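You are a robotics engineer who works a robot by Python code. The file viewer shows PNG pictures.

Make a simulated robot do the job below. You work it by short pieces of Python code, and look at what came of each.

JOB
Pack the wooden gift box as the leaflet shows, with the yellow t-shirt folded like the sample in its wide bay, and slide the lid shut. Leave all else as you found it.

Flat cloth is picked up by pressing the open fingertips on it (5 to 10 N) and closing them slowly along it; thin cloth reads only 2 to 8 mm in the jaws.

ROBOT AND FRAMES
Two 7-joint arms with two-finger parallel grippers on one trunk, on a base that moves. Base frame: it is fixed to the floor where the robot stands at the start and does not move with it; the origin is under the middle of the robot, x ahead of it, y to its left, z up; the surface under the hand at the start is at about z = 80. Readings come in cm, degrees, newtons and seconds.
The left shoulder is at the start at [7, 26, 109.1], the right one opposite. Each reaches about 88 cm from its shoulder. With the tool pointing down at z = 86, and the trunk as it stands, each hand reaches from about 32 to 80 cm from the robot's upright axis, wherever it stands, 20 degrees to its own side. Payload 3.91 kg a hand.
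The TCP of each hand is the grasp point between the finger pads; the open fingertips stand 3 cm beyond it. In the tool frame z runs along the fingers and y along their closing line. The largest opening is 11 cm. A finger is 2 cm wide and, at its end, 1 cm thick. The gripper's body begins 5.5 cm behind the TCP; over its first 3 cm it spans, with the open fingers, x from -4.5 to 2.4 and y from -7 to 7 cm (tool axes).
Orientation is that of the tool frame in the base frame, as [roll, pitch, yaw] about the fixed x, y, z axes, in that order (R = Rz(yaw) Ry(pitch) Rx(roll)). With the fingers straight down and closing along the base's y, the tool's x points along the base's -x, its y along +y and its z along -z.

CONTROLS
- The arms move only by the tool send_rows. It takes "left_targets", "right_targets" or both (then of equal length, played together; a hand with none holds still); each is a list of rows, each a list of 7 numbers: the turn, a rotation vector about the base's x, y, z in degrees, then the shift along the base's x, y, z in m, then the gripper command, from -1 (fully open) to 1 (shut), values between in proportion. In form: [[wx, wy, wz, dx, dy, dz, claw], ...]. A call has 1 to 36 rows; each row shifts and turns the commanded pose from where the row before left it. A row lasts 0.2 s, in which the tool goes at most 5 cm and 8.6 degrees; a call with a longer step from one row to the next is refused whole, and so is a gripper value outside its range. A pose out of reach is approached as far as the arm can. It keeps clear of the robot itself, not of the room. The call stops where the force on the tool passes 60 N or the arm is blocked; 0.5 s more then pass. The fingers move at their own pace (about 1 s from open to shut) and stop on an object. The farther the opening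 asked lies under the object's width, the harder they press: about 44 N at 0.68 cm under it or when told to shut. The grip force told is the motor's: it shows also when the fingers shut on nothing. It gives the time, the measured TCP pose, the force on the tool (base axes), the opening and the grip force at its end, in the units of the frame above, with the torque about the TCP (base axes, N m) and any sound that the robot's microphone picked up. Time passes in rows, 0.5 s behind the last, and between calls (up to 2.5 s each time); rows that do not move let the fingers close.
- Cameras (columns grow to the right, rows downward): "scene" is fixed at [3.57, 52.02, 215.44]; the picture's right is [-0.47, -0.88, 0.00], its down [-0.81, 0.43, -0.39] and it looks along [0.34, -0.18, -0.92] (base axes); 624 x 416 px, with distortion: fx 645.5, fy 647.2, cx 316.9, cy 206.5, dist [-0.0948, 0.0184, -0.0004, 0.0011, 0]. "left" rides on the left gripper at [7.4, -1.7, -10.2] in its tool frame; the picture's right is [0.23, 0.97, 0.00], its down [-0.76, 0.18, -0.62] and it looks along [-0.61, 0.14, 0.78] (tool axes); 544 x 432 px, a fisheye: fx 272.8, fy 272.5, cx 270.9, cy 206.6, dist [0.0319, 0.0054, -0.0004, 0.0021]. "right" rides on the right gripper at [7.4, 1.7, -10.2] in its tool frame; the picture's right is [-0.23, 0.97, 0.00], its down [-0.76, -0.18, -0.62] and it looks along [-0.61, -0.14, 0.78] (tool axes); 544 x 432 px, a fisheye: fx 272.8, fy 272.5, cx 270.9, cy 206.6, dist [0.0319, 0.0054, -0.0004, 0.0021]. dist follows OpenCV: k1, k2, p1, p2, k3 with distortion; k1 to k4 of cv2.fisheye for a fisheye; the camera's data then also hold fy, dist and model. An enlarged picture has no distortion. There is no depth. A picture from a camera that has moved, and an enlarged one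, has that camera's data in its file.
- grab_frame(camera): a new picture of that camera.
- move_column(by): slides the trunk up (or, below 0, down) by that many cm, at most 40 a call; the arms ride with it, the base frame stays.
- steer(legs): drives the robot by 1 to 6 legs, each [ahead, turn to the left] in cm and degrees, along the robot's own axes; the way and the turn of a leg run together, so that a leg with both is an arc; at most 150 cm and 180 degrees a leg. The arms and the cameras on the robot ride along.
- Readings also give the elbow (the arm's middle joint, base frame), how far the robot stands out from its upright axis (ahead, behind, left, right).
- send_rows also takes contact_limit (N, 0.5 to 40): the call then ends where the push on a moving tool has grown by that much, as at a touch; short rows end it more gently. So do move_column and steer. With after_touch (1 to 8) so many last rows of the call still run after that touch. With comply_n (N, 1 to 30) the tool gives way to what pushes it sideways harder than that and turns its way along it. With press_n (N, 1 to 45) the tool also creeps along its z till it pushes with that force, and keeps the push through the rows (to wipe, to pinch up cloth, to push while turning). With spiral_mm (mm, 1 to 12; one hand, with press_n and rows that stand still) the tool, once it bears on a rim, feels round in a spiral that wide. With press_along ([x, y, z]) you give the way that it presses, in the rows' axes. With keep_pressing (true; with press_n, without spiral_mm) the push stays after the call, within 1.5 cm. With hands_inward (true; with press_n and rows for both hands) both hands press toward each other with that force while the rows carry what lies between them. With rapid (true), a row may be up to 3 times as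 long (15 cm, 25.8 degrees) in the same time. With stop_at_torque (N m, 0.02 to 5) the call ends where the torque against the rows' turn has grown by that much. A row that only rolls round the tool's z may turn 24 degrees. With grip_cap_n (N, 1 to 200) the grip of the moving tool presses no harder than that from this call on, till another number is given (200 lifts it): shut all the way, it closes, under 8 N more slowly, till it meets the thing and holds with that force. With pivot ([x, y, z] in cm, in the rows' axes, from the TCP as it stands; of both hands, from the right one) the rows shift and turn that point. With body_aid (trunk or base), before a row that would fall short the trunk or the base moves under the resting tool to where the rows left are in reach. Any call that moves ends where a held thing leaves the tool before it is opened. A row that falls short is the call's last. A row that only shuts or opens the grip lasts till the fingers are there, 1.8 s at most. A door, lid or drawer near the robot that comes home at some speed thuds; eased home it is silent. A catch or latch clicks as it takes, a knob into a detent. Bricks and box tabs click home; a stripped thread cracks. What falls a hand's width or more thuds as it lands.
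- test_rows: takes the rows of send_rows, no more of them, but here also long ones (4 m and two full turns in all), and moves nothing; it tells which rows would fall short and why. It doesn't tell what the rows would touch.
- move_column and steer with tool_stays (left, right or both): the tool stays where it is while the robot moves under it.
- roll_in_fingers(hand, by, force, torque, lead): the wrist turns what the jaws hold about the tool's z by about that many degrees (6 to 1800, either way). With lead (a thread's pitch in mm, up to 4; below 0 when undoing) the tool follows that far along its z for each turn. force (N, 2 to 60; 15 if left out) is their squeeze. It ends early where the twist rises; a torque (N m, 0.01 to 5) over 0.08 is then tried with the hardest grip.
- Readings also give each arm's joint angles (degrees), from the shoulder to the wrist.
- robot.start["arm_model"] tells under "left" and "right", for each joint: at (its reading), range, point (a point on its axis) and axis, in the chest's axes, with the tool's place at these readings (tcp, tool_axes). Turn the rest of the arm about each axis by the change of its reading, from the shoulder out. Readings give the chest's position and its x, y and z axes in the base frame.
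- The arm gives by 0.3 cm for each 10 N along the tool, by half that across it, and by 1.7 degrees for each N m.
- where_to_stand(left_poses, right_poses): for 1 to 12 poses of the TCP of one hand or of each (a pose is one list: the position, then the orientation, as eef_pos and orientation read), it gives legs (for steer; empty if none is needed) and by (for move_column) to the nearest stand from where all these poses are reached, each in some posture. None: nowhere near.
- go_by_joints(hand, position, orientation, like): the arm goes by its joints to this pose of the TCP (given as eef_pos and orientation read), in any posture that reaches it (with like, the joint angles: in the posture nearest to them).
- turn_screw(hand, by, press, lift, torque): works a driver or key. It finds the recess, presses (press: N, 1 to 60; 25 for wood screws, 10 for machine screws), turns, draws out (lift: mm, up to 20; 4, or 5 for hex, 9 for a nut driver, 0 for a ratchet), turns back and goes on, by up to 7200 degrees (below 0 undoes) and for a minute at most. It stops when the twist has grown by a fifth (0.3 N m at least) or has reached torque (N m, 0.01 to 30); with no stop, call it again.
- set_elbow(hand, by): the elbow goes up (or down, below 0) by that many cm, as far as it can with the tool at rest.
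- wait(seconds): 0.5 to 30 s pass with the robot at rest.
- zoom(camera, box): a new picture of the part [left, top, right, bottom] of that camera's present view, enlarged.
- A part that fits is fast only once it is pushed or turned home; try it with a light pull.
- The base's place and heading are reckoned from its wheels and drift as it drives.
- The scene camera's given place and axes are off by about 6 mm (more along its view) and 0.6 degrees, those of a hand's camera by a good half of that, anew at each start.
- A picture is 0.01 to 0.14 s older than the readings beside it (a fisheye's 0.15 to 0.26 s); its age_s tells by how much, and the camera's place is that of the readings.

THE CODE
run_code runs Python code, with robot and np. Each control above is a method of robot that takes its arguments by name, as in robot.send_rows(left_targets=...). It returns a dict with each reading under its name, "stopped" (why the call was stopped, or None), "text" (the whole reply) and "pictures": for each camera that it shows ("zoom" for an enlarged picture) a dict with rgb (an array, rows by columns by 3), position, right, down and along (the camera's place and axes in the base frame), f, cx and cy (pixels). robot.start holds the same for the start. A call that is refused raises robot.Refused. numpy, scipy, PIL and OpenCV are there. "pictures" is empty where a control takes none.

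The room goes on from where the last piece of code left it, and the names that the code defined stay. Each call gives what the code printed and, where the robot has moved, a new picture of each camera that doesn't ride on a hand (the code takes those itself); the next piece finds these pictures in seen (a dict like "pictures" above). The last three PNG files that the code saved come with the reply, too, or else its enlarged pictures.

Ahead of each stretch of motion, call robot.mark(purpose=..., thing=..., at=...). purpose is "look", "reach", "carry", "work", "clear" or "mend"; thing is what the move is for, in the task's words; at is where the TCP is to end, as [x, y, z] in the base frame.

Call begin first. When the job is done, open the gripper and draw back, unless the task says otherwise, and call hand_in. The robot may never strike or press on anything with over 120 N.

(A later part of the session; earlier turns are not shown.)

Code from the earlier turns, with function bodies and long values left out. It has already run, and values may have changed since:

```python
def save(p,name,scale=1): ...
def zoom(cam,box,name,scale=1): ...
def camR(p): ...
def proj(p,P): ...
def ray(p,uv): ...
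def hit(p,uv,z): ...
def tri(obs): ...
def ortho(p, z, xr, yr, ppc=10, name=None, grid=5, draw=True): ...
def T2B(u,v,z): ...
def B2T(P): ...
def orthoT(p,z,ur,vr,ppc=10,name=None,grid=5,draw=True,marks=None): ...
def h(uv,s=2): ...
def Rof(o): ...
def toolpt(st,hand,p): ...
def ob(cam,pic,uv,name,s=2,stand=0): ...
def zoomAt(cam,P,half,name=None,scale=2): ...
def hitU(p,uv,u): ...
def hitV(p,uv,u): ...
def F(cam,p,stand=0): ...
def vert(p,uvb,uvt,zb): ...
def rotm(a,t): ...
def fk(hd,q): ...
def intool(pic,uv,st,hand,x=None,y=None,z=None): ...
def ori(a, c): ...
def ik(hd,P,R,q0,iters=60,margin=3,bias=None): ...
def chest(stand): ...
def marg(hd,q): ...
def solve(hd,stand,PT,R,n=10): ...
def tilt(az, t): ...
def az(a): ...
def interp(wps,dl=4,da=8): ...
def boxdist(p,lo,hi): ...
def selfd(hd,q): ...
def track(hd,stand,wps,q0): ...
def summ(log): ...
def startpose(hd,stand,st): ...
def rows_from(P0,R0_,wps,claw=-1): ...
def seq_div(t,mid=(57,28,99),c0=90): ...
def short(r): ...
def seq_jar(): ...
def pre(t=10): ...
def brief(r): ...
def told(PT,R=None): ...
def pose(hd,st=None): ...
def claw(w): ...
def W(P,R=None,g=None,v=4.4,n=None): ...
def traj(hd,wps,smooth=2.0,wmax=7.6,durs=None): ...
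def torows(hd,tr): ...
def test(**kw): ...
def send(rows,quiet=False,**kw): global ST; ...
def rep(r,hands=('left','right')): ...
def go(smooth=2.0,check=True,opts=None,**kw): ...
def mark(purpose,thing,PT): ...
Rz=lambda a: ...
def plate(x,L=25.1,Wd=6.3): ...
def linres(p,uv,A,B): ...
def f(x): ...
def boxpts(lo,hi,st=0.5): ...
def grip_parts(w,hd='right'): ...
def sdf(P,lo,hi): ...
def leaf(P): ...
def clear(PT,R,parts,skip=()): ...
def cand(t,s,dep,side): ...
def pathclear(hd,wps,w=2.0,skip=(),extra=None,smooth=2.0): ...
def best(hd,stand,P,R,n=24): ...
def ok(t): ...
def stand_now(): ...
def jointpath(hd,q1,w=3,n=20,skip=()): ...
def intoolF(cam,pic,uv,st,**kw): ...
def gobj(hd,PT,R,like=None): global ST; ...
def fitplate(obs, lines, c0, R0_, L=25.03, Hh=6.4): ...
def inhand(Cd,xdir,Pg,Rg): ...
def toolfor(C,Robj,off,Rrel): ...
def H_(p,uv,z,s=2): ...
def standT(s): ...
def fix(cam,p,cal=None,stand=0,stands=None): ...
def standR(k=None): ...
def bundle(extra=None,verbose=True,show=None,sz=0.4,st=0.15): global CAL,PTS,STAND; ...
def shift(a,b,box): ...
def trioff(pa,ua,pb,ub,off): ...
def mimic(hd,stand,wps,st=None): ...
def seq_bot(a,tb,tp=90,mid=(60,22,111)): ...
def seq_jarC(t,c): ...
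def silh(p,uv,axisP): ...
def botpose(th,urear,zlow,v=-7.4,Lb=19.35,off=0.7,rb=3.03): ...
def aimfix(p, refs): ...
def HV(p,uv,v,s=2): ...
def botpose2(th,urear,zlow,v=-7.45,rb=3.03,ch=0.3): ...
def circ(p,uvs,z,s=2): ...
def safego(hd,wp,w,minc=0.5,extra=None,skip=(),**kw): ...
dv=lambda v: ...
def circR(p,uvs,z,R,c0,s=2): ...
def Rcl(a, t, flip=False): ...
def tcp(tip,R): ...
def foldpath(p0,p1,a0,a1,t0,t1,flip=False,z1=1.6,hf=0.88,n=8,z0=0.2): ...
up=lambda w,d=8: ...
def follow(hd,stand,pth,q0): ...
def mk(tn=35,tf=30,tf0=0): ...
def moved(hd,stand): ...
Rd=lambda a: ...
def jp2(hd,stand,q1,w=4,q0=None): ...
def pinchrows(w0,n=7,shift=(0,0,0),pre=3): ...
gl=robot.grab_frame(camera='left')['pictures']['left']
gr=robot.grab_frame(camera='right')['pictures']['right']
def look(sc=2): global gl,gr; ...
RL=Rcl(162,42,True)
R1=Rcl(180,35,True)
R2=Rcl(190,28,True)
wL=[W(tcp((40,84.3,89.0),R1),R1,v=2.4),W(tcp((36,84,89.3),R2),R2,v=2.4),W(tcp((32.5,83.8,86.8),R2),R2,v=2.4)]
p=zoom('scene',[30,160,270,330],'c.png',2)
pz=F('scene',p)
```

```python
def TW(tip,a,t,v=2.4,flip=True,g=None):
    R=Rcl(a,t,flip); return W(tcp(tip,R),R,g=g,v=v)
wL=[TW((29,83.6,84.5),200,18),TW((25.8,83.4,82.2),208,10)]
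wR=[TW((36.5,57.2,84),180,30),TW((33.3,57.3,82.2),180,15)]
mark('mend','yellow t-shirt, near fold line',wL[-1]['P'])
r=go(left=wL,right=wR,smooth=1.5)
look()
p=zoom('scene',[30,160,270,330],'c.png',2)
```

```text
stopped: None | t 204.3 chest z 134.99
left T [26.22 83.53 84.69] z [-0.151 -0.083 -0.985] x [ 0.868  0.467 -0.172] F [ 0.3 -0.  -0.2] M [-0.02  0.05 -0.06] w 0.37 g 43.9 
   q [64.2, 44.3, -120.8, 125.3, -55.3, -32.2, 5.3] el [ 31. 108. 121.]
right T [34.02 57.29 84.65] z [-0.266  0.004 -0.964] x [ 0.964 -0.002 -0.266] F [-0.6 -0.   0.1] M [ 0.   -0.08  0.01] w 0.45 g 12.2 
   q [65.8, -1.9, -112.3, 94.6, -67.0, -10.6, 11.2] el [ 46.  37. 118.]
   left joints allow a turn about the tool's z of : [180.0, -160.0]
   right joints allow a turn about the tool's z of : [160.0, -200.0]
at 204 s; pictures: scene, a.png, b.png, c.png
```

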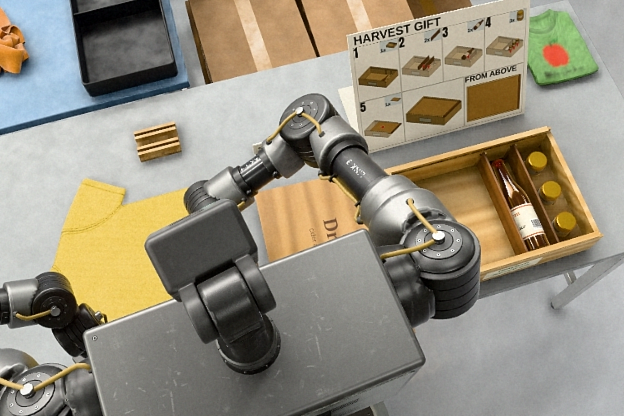

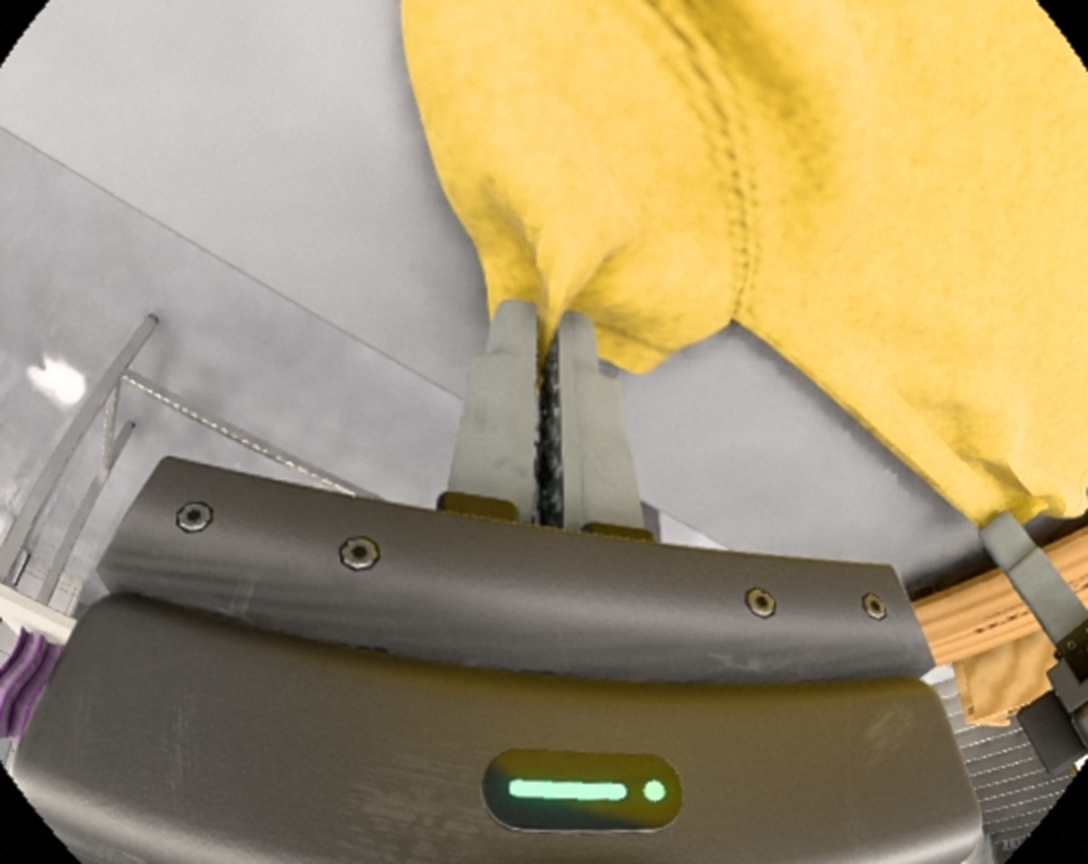

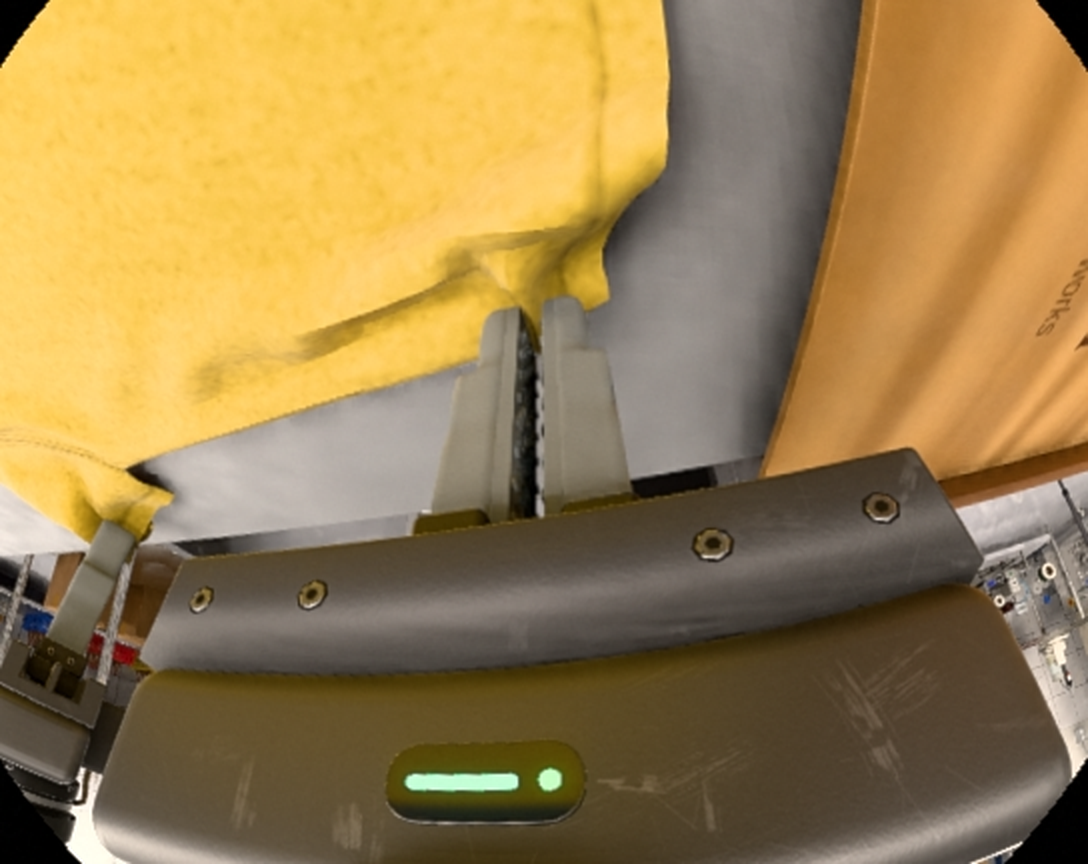

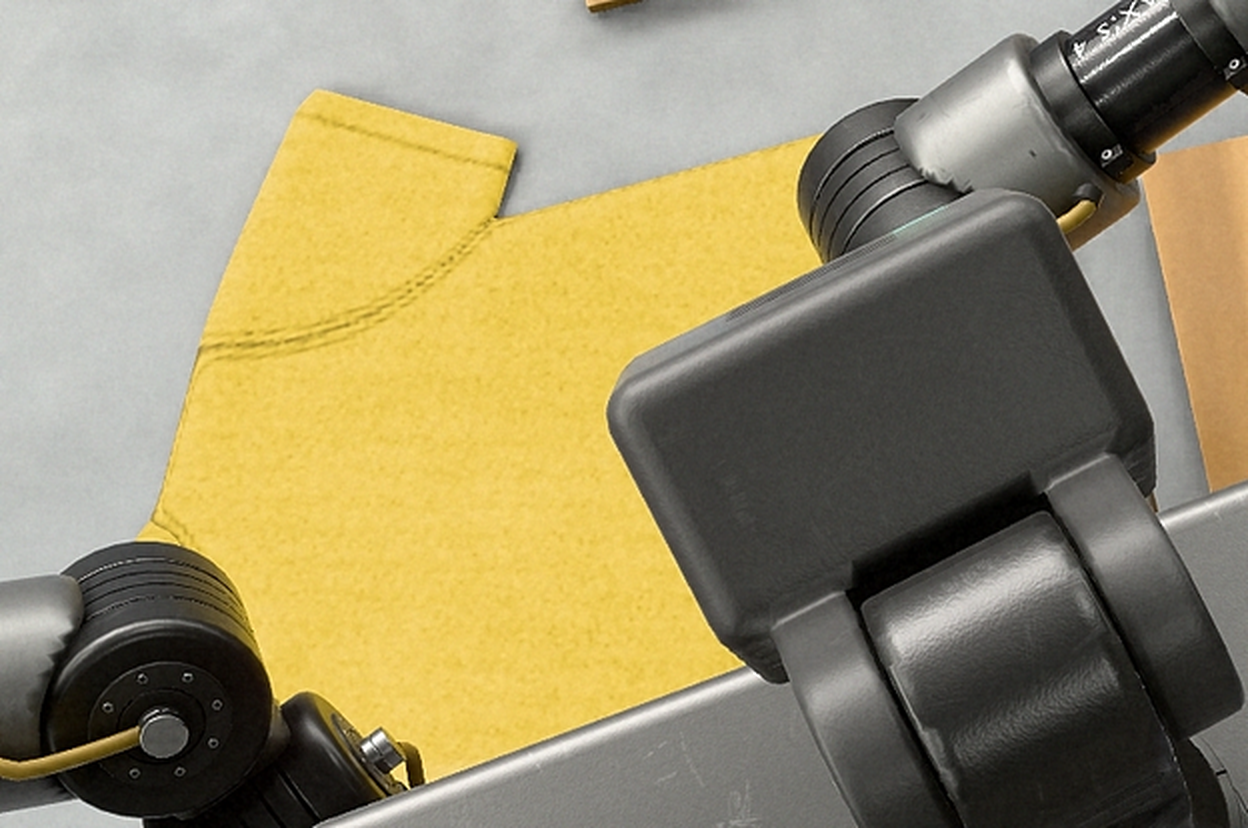

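```python
wL=[TW((29,83.6,85.3),200,20),TW((33.5,83.8,87.3),190,31),TW((38.5,84,87.6),178,38),TW((42.5,84,86.3),168,40),TW((45,83.8,84.2),164,40)]
wR=[TW((34.6,57.2,83.6),180,25),TW((36.2,57.1,84.4),180,36),TW((38,57,84.7),180,44),TW((39.6,56.9,84.2),180,47),TW((40.6,56.8,83.2),180,48)]
mark('work','yellow t-shirt, fold near side',wL[-1]['P'])
r=go(left=wL,right=wR,smooth=1.5)
look()
p=zoom('scene',[30,160,270,330],'c.png',2)
```

```text
stopped: None | t 207.2 chest z 135.01
left T [46.63 83.4  86.15] z [-0.624  0.177 -0.761] x [ 0.732 -0.208 -0.648] F [ 0.7  0.1 -0.1] M [-0.08  0.08  0.15] w 0.35 g 43.8 
   q [75.0, 2.5, -138.9, 51.2, -78.5, 37.7, -66.4] el [ 44.  85. 123.]
right T [42.48 56.83 84.91] z [-0.736 -0.003 -0.677] x [ 0.677  0.004 -0.736] F [-0.5  0.1  0.1] M [ 0.   -0.06  0.01] w 0.45 g 12.9 
   q [68.1, -16.5, -136.1, 40.6, -67.3, 57.9, -26.4] el [ 44.  46. 120.]
   left joints allow a turn about the tool's z of : [110.0, -240.0]
   right joints allow a turn about the tool's z of : [50.0, -170.0]
at 207 s; pictures: scene, a.png, b.png, c.png
```

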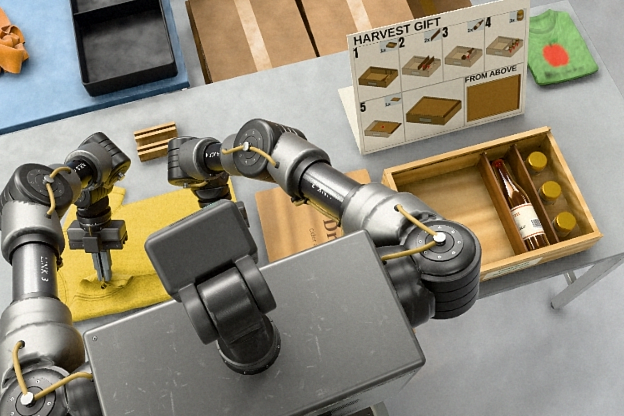

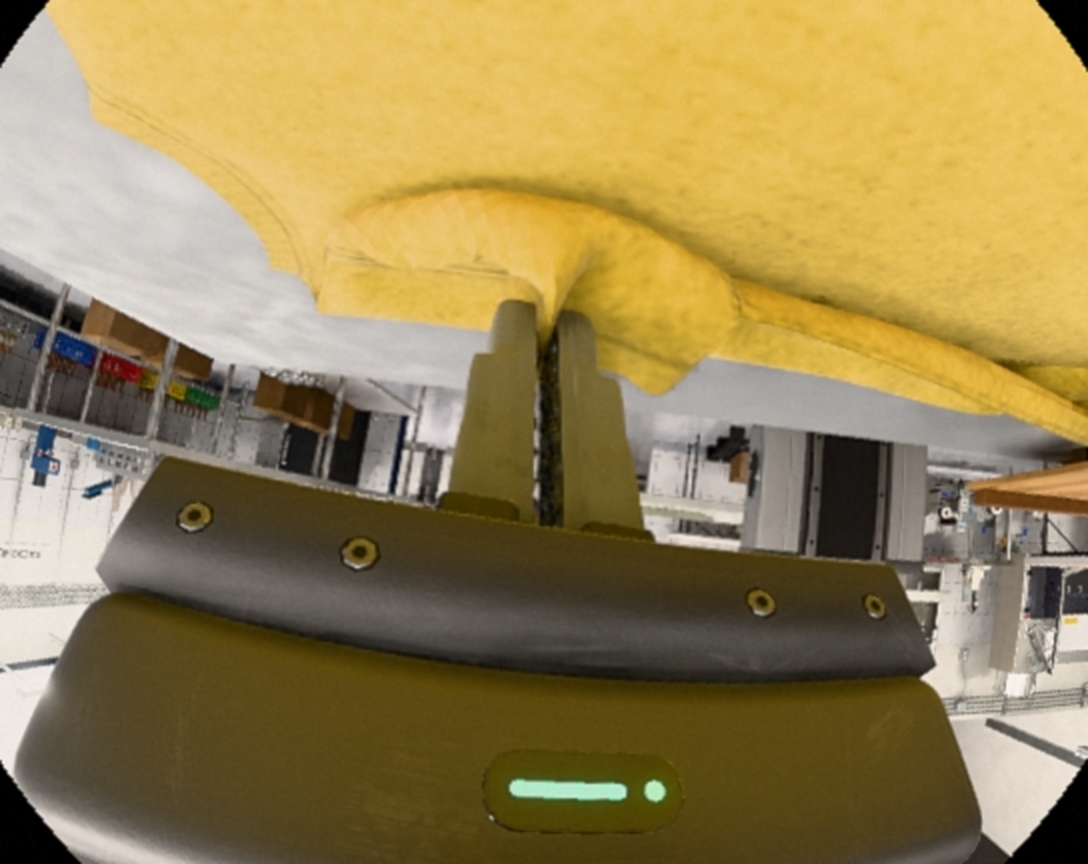

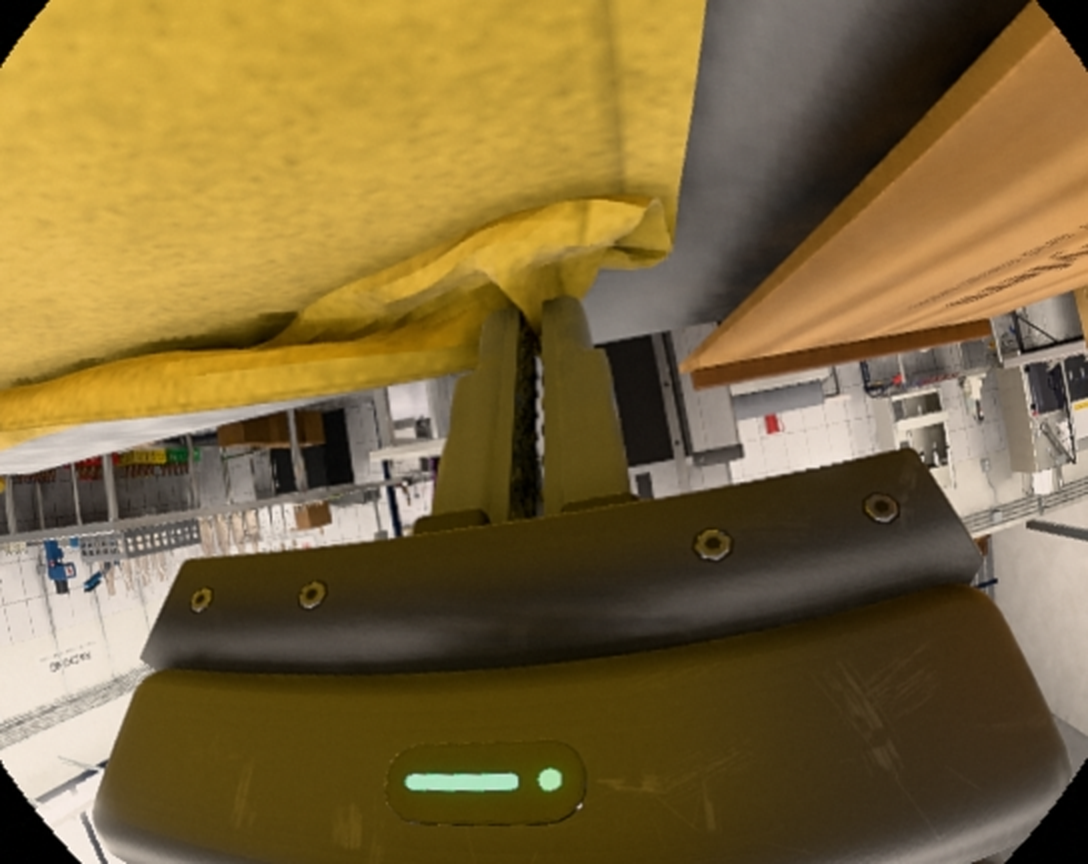

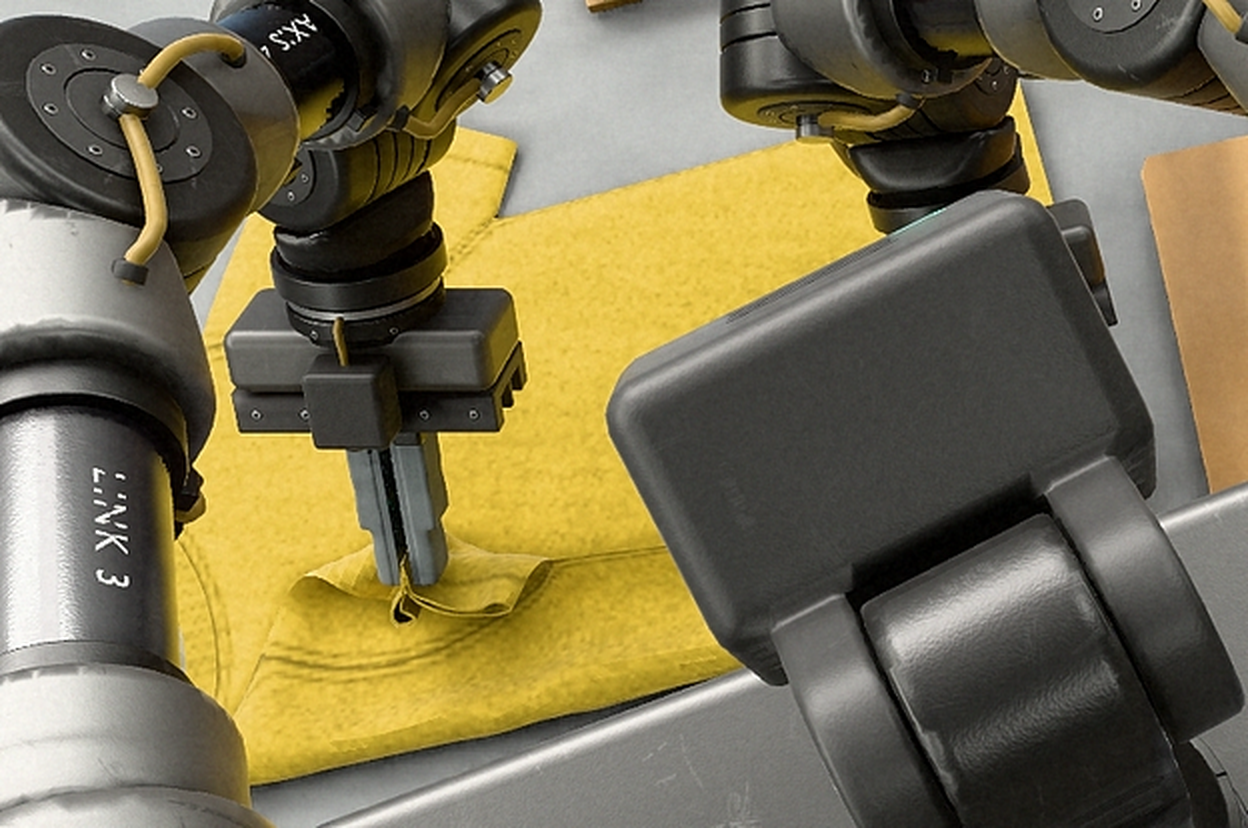

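```python
wL=[TW((47.6,83.8,82.6),162,37,v=1.5),TW((48.6,83.6,82.3),162,35,v=1.5,g=claw(2.2)),TW((53.5,82.5,82.3),162,28,v=1.8,g=claw(3.5)),TW((57,83,88),175,10,v=3,g=claw(4.5))]
wR=[TW((41.7,56.8,82.4),180,47,v=1.5),TW((42.6,56.8,82.1),180,45,v=1.5,g=claw(2.2)),TW((47,56.8,82.1),180,35,v=1.8,g=claw(3.5)),TW((51,57,88),180,12,v=3,g=claw(4.2))]
wL[1]['n']=2; wR[1]['n']=2
print(pathclear('right',wR,3),pathclear('left',wL,3))
mark('clear','yellow t-shirt, near flap',wL[-1]['P'])
r=go(left=wL,right=wR,smooth=1.0)
look()
p=zoom('scene',[30,160,270,330],'c.png',2)
```

```text
(11, [((1.26, 'fing', 'table'), 5), ((1.27, 'fing', 'table'), 4), ((1.37, 'fing', 'table'), 3)]) (12, [((1.57, 'fing', 'table'), 6), ((1.59, 'fing', 'table'), 5), ((1.61, 'fing', 'table'), 7)])
stopped: None | t 210.8 chest z 135.01
left T [57.46 82.95 90.5 ] z [-0.171  0.021 -0.985] x [ 0.981 -0.086 -0.172] F [ 0.1  0.1 -0.2] M [-0.03  0.01  0.01] w 4.62 g 0.1 
   q [83.1, 18.0, -119.7, 68.4, -65.6, 11.6, -48.0] el [ 44.  94. 129.]
right T [51.49 56.95 90.49] z [-0.212 -0.003 -0.977] x [ 0.977 -0.002 -0.211] F [-0.5 -0.2  0. ] M [ 0.01 -0.08  0.  ] w 4.03 g 0.1 
   q [79.8, -2.5, -114.0, 72.8, -66.5, 9.2, -7.8] el [ 49.  38. 127.]
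   left joints allow a turn about the tool's z of : [140.0, -230.0]
   right joints allow a turn about the tool's z of : [190.0, -180.0]
at 211 s; pictures: scene, a.png, b.png, c.png
```

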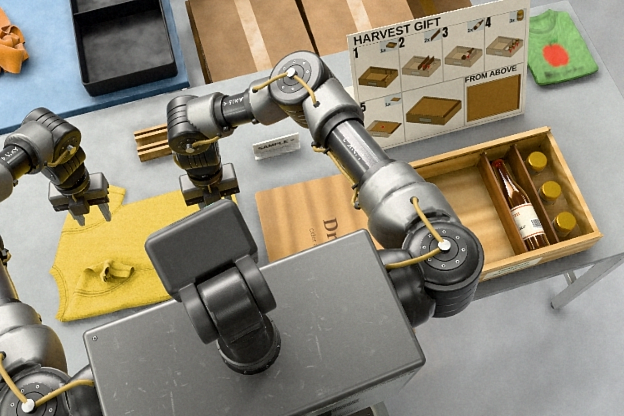

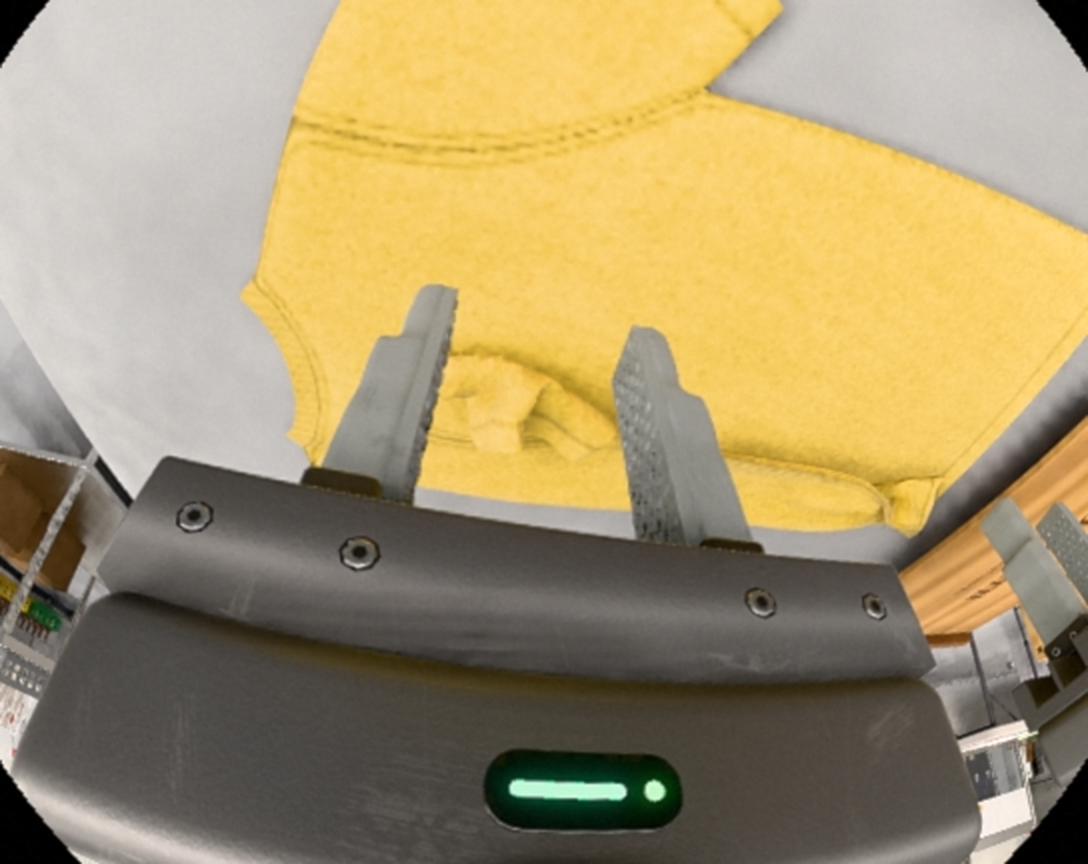

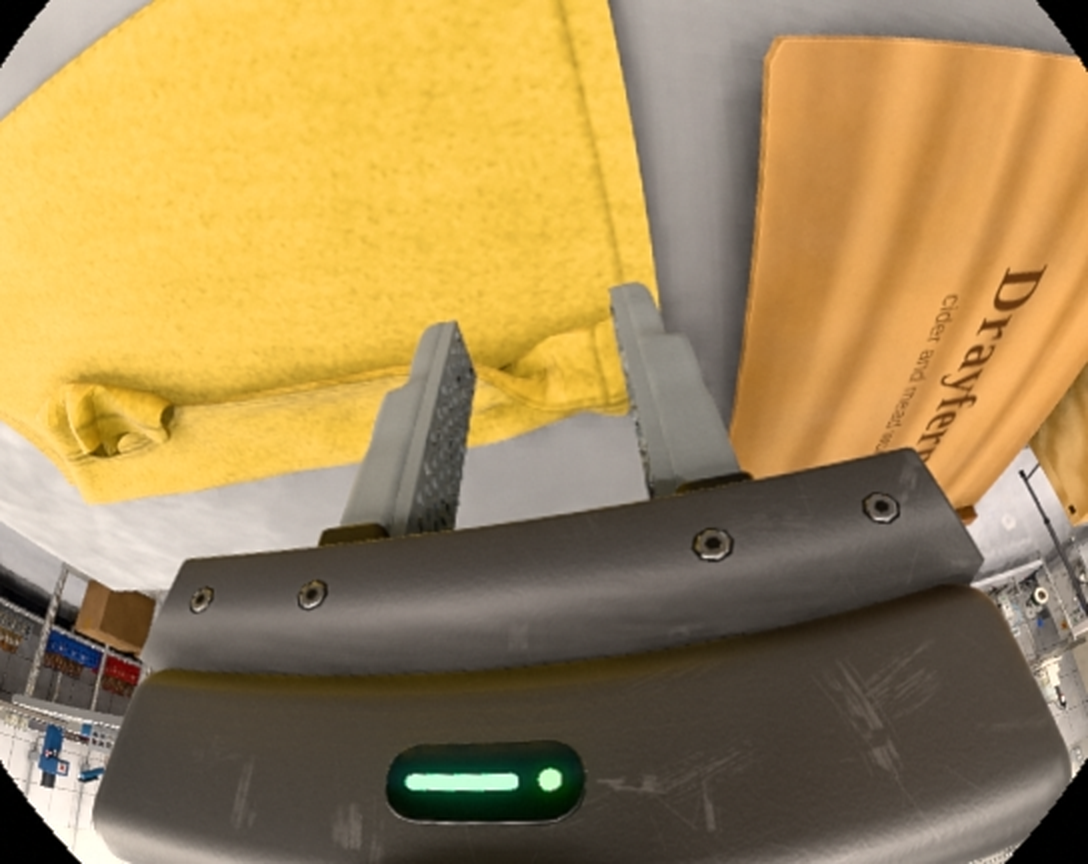

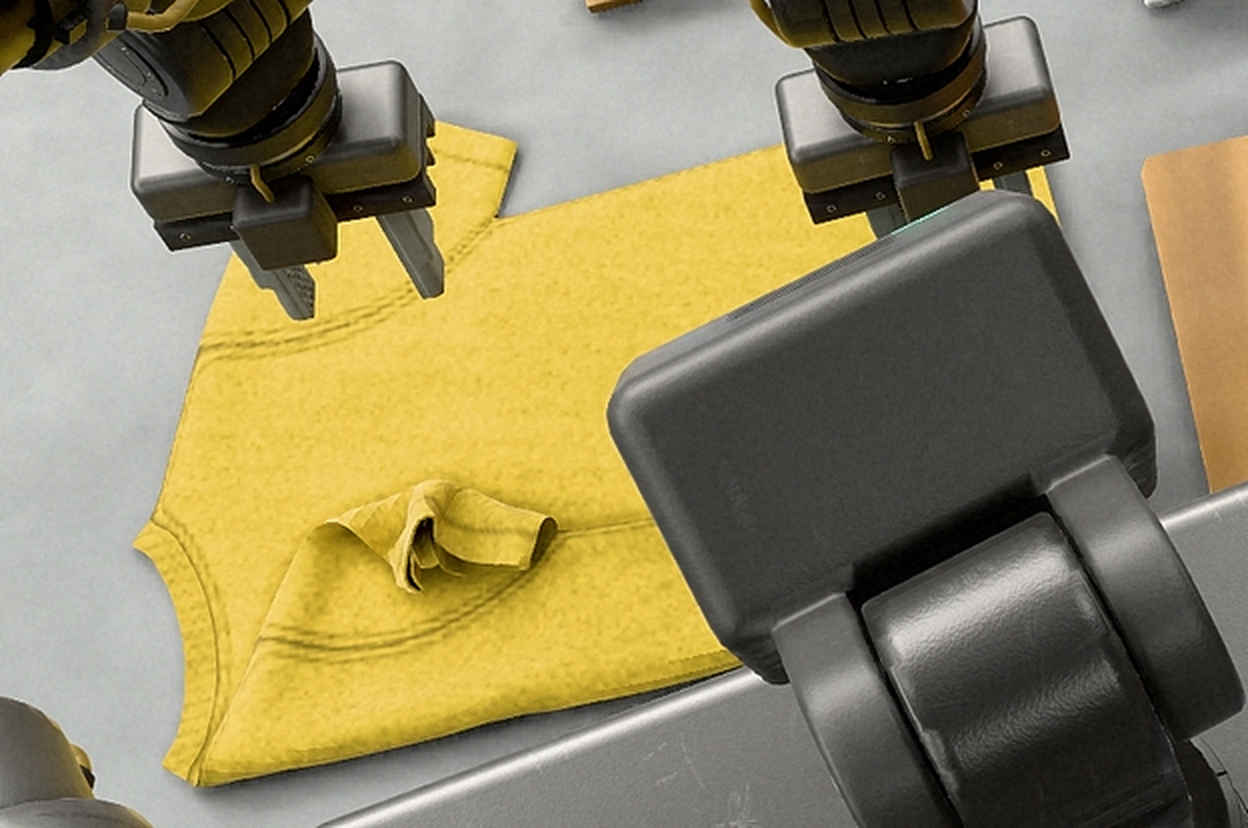

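```python
pa=zoom('scene',[75,240,150,300],'a.png',1.6)
pb=zoom('right',[190,130,350,250],'b.png',1.7)
pc=zoom('left',[370,190,490,290],'c.png',1.7)
```

```text
at 211 s; pictures: a.png, b.png, c.png
```

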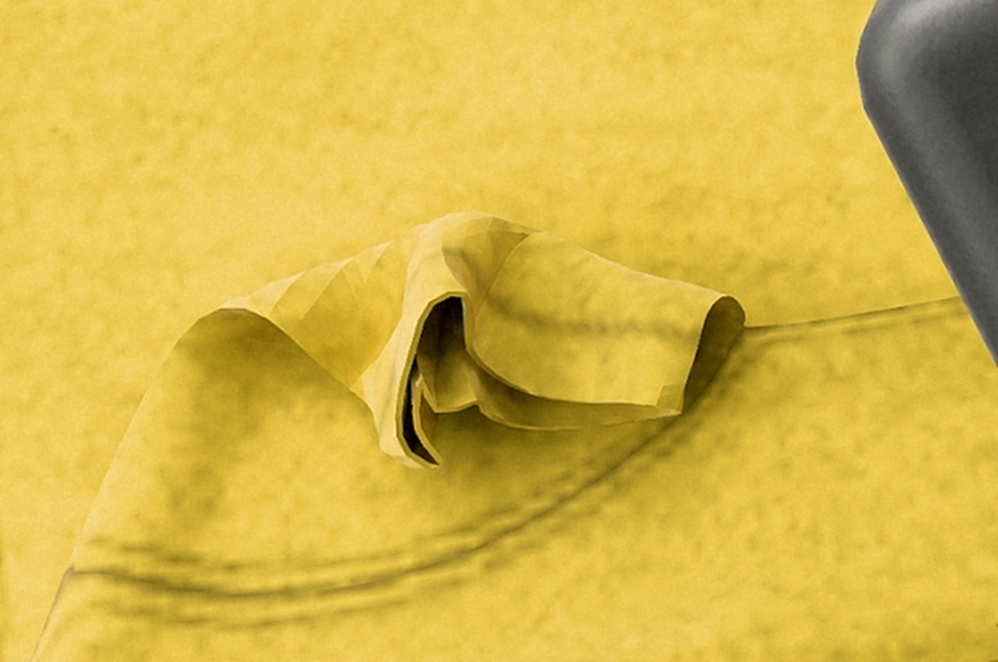

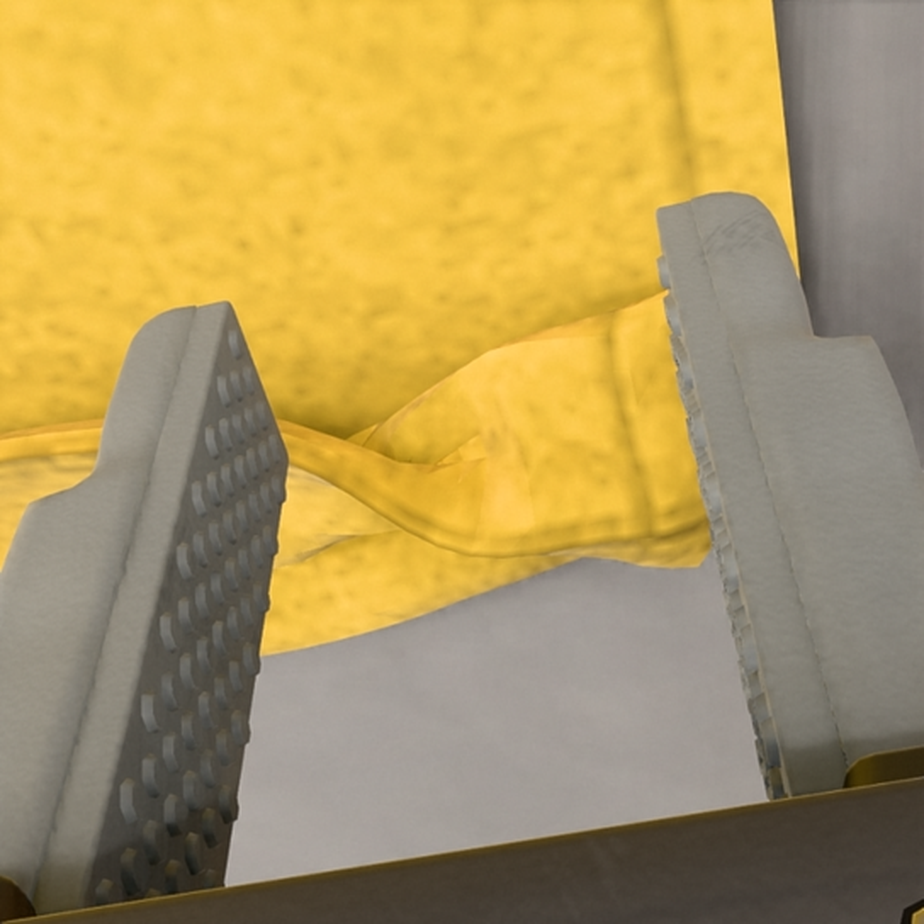

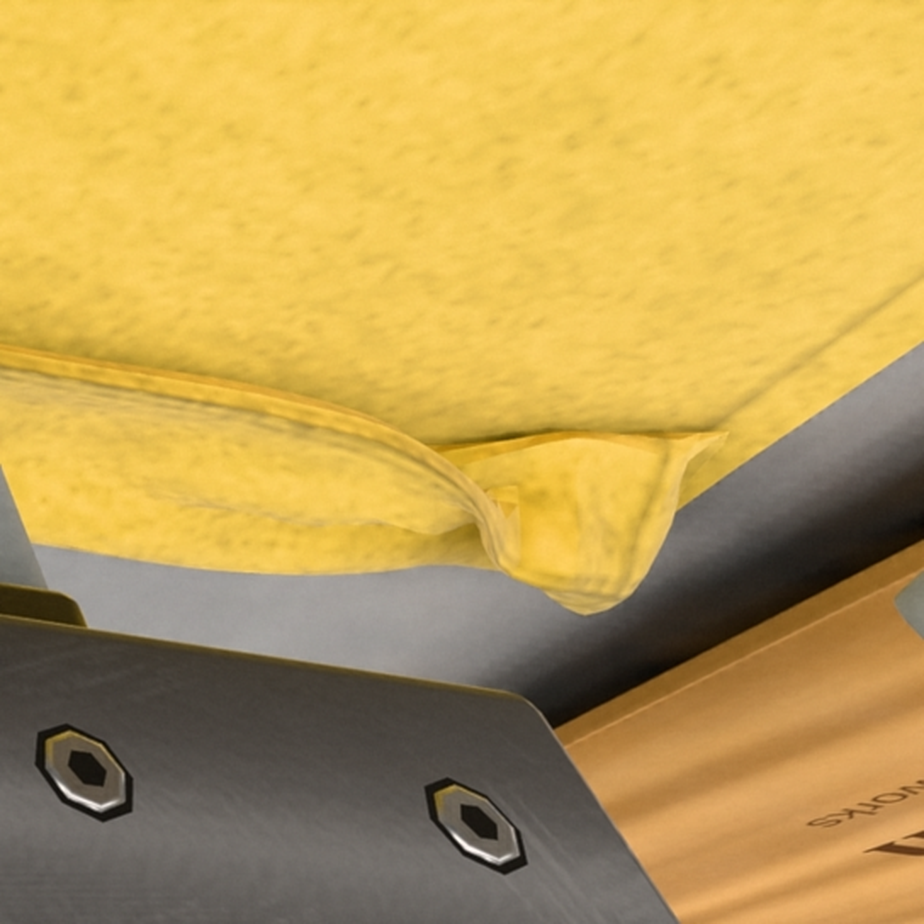

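```python
A=F('scene',pa); Bq=F('right',pb,3); Cq=F('left',pc,3)
for nm,ul,ur in (('corner',(590,612),(700,565)),('edge mid',(505,570),(470,552)),('curl base',(560,432),(500,348))):
    P,e=tri([(Cq,h(ul,1.7)),(Bq,h(ur,1.7))]); print(nm,B2T(P).round(1),e)
gL=F('left',gl,3); gR=F('right',gr,3)
pd=zoom('left',[200,160,330,250],'a.png',1.7); pe=zoom('right',[10,170,110,250],'b.png',1.7)
for nm,uv,zz in (('tip',(438,466),82.5),('ridge',(450,295),84),('low corner',(680,414),82.5),('apex',(470,213),82),('upper fold',(235,308),81.5),('lower fold',(735,298),82)):
    print(nm,B2T(hit(A,h(uv,1.6),zz)).round(1))
for uv in ((200,786),(350,757),(550,705),(700,674)): print(B2T(hit(F('scene',p),h(uv,2),80.7)).round(1))
for uv in ((260,657),(420,615),(590,557)): print(B2T(hit(Bq,h(uv,1.7),81)).round(1))
```

```text
corner [40.4 54.9 83.2] [0.09 0.09]
edge mid [42.4 58.6 83.5] [0.08 0.08]
curl base [44.3 57.5 81. ] [0.13 0.13]
tip [44.8 84.2 82.5]
ridge [47.6 83.  84. ]
low corner [44.5 79.4 82.5]
apex [50.  82.8 82. ]
upper fold [49.6 87.8 81.5]
lower fold [46.7 78.  82. ]
[39.4 95.4 80.7]
[38.8 88.9 80.7]
[38.6 79.9 80.7]
[38.1 73.2 80.7]
[37.4 64.  81. ]
[37.8 60.5 81. ]
[38.7 56.9 81. ]
at 211 s; pictures: a.png, b.png
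```

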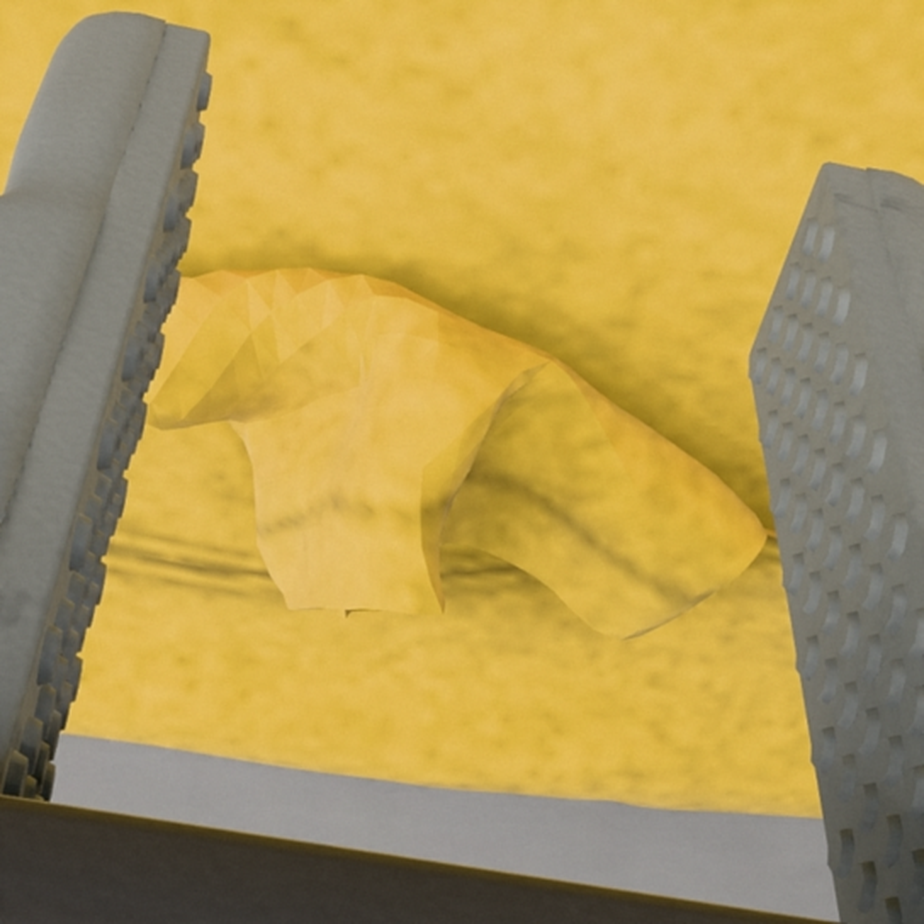

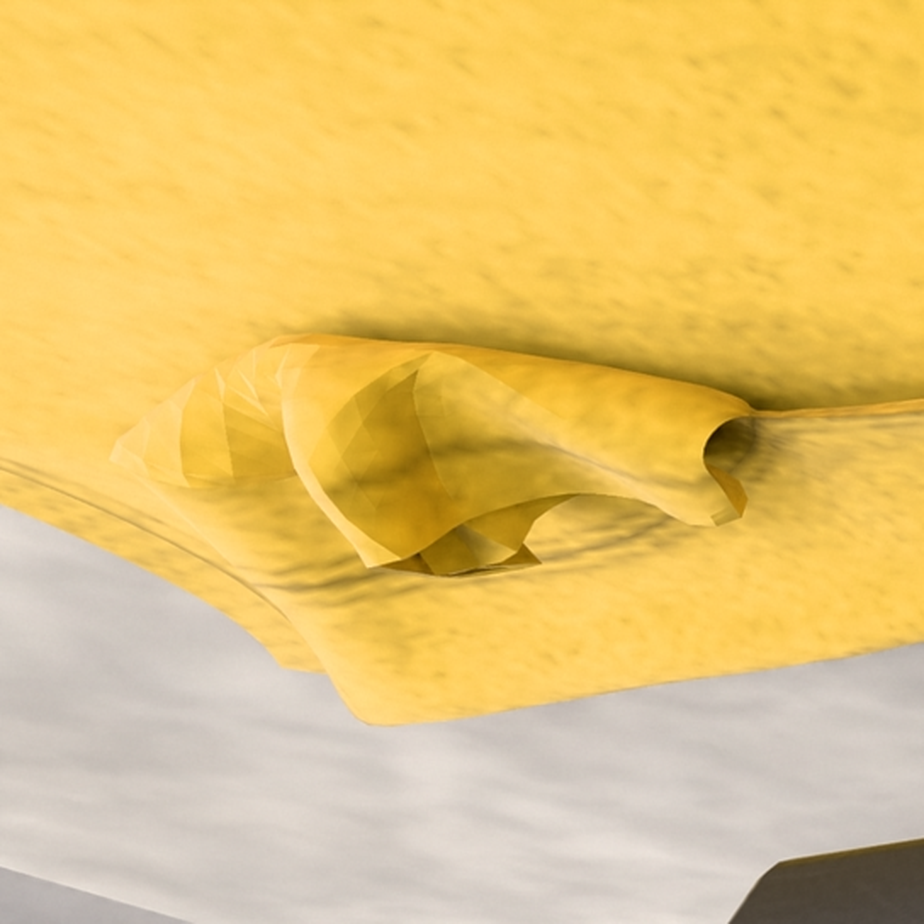

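```python
def TF(tip,a,t,v=2.4,g=None): return TW(tip,a,t,v,False,g)
def mkw(t):
    wL=[TF((46,83.5,88),-15,t*0.6,3.5,claw(3.4)),TF((40.6,84,84.5),-15,t,3),TF((41.8,83.6,82.1),-15,t,1.5),TF((44,83.1,81.85),-15,t,1.5),TF((52,81.4,81.8),-15,t,1.5),TF((57.5,80.3,81.7),-15,t*0.8,1.8),TF((61,81,87),-20,t*0.4,3)]
    wR=[TF((42,56.8,87.5),0,t*0.6,3.5,claw(2.6)),TF((36,56.8,84),0,t,3),TF((37.2,56.8,82.3),0,t,1.5),TF((39.5,56.7,82.2),0,t,1.5),TF((45,56.3,81.9),0,t,1.5),TF((49,56,81.7),0,t*0.8,1.8),TF((53,56,87),0,t*0.4,3)]
    return wL,wR
for t in (30,25,20):
    wL,wR=mkw(t); tt=test(left=wL,right=wR); print(t,tt[:200])
    if 'every row' in tt: break
print(pathclear('right',wR,3),pathclear('left',wL,3.4))
```

```text
30 right hand would fall short: row 2, 3 (row 2: joint 2, 5 at its end (1 is at the shoulder); short by 2.4 cm and 4.0 degrees; another posture of the arm reaches the last pose; with body_aid the robot l
25 right hand would fall short: row 2 (row 2: joint 2, 5 at its end (1 is at the shoulder); short by 0.4 cm and 1.0 degrees; another posture of the arm reaches the last pose; with body_aid the robot look
20 every row is in reach
(20, [((1.31, 'fing', 'table'), 15), ((1.37, 'fing', 'table'), 14), ((1.42, 'fing', 'table'), 16)]) (23, [((1.24, 'fing', 'table'), 18), ((1.25, 'fing', 'table'), 17), ((1.27, 'fing', 'table'), 15)])
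at 211 s; pictures: scene
```

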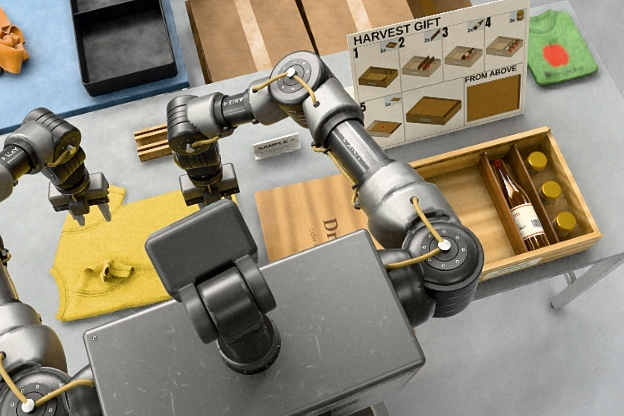

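```python
wL=mkw(30)[0]; wR=mkw(21)[1]
for w in wR: w['P'][1]-=0.4
mark('work','yellow t-shirt, smooth the curled edges',wL[-1]['P'])
r=go(left=wL,right=wR,smooth=1.2)
look()
p=zoom('scene',[30,160,270,330],'c.png',2)
```

```text
stopped: None | t 215.9 chest z 135.04
left T [60.4  81.14 89.49] z [ 0.199 -0.079 -0.977] x [ 0.918 -0.335  0.214] F [ 0.2 -0.2 -0.1] M [ 0.03  0.04 -0.02] w 3.33 g 0.0 
   q [77.8, 27.8, -110.3, 82.3, -51.8, -12.7, -62.8] el [ 41. 100. 127.]
right T [52.62 55.65 89.52] z [ 0.146  0.005 -0.989] x [0.989 0.005 0.146] F [-0.3 -0.1  0.1] M [ 0.01 -0.06  0.01] w 2.54 g 0.1 
   q [79.6, 0.4, -116.2, 87.9, -63.6, -17.6, 2.7] el [ 49.  36. 127.]
   left joints allow a turn about the tool's z of : [120.0, -260.0]
   right joints allow a turn about the tool's z of : [180.0, -190.0]
at 216 s; pictures: scene, a.png, b.png, c.png
```

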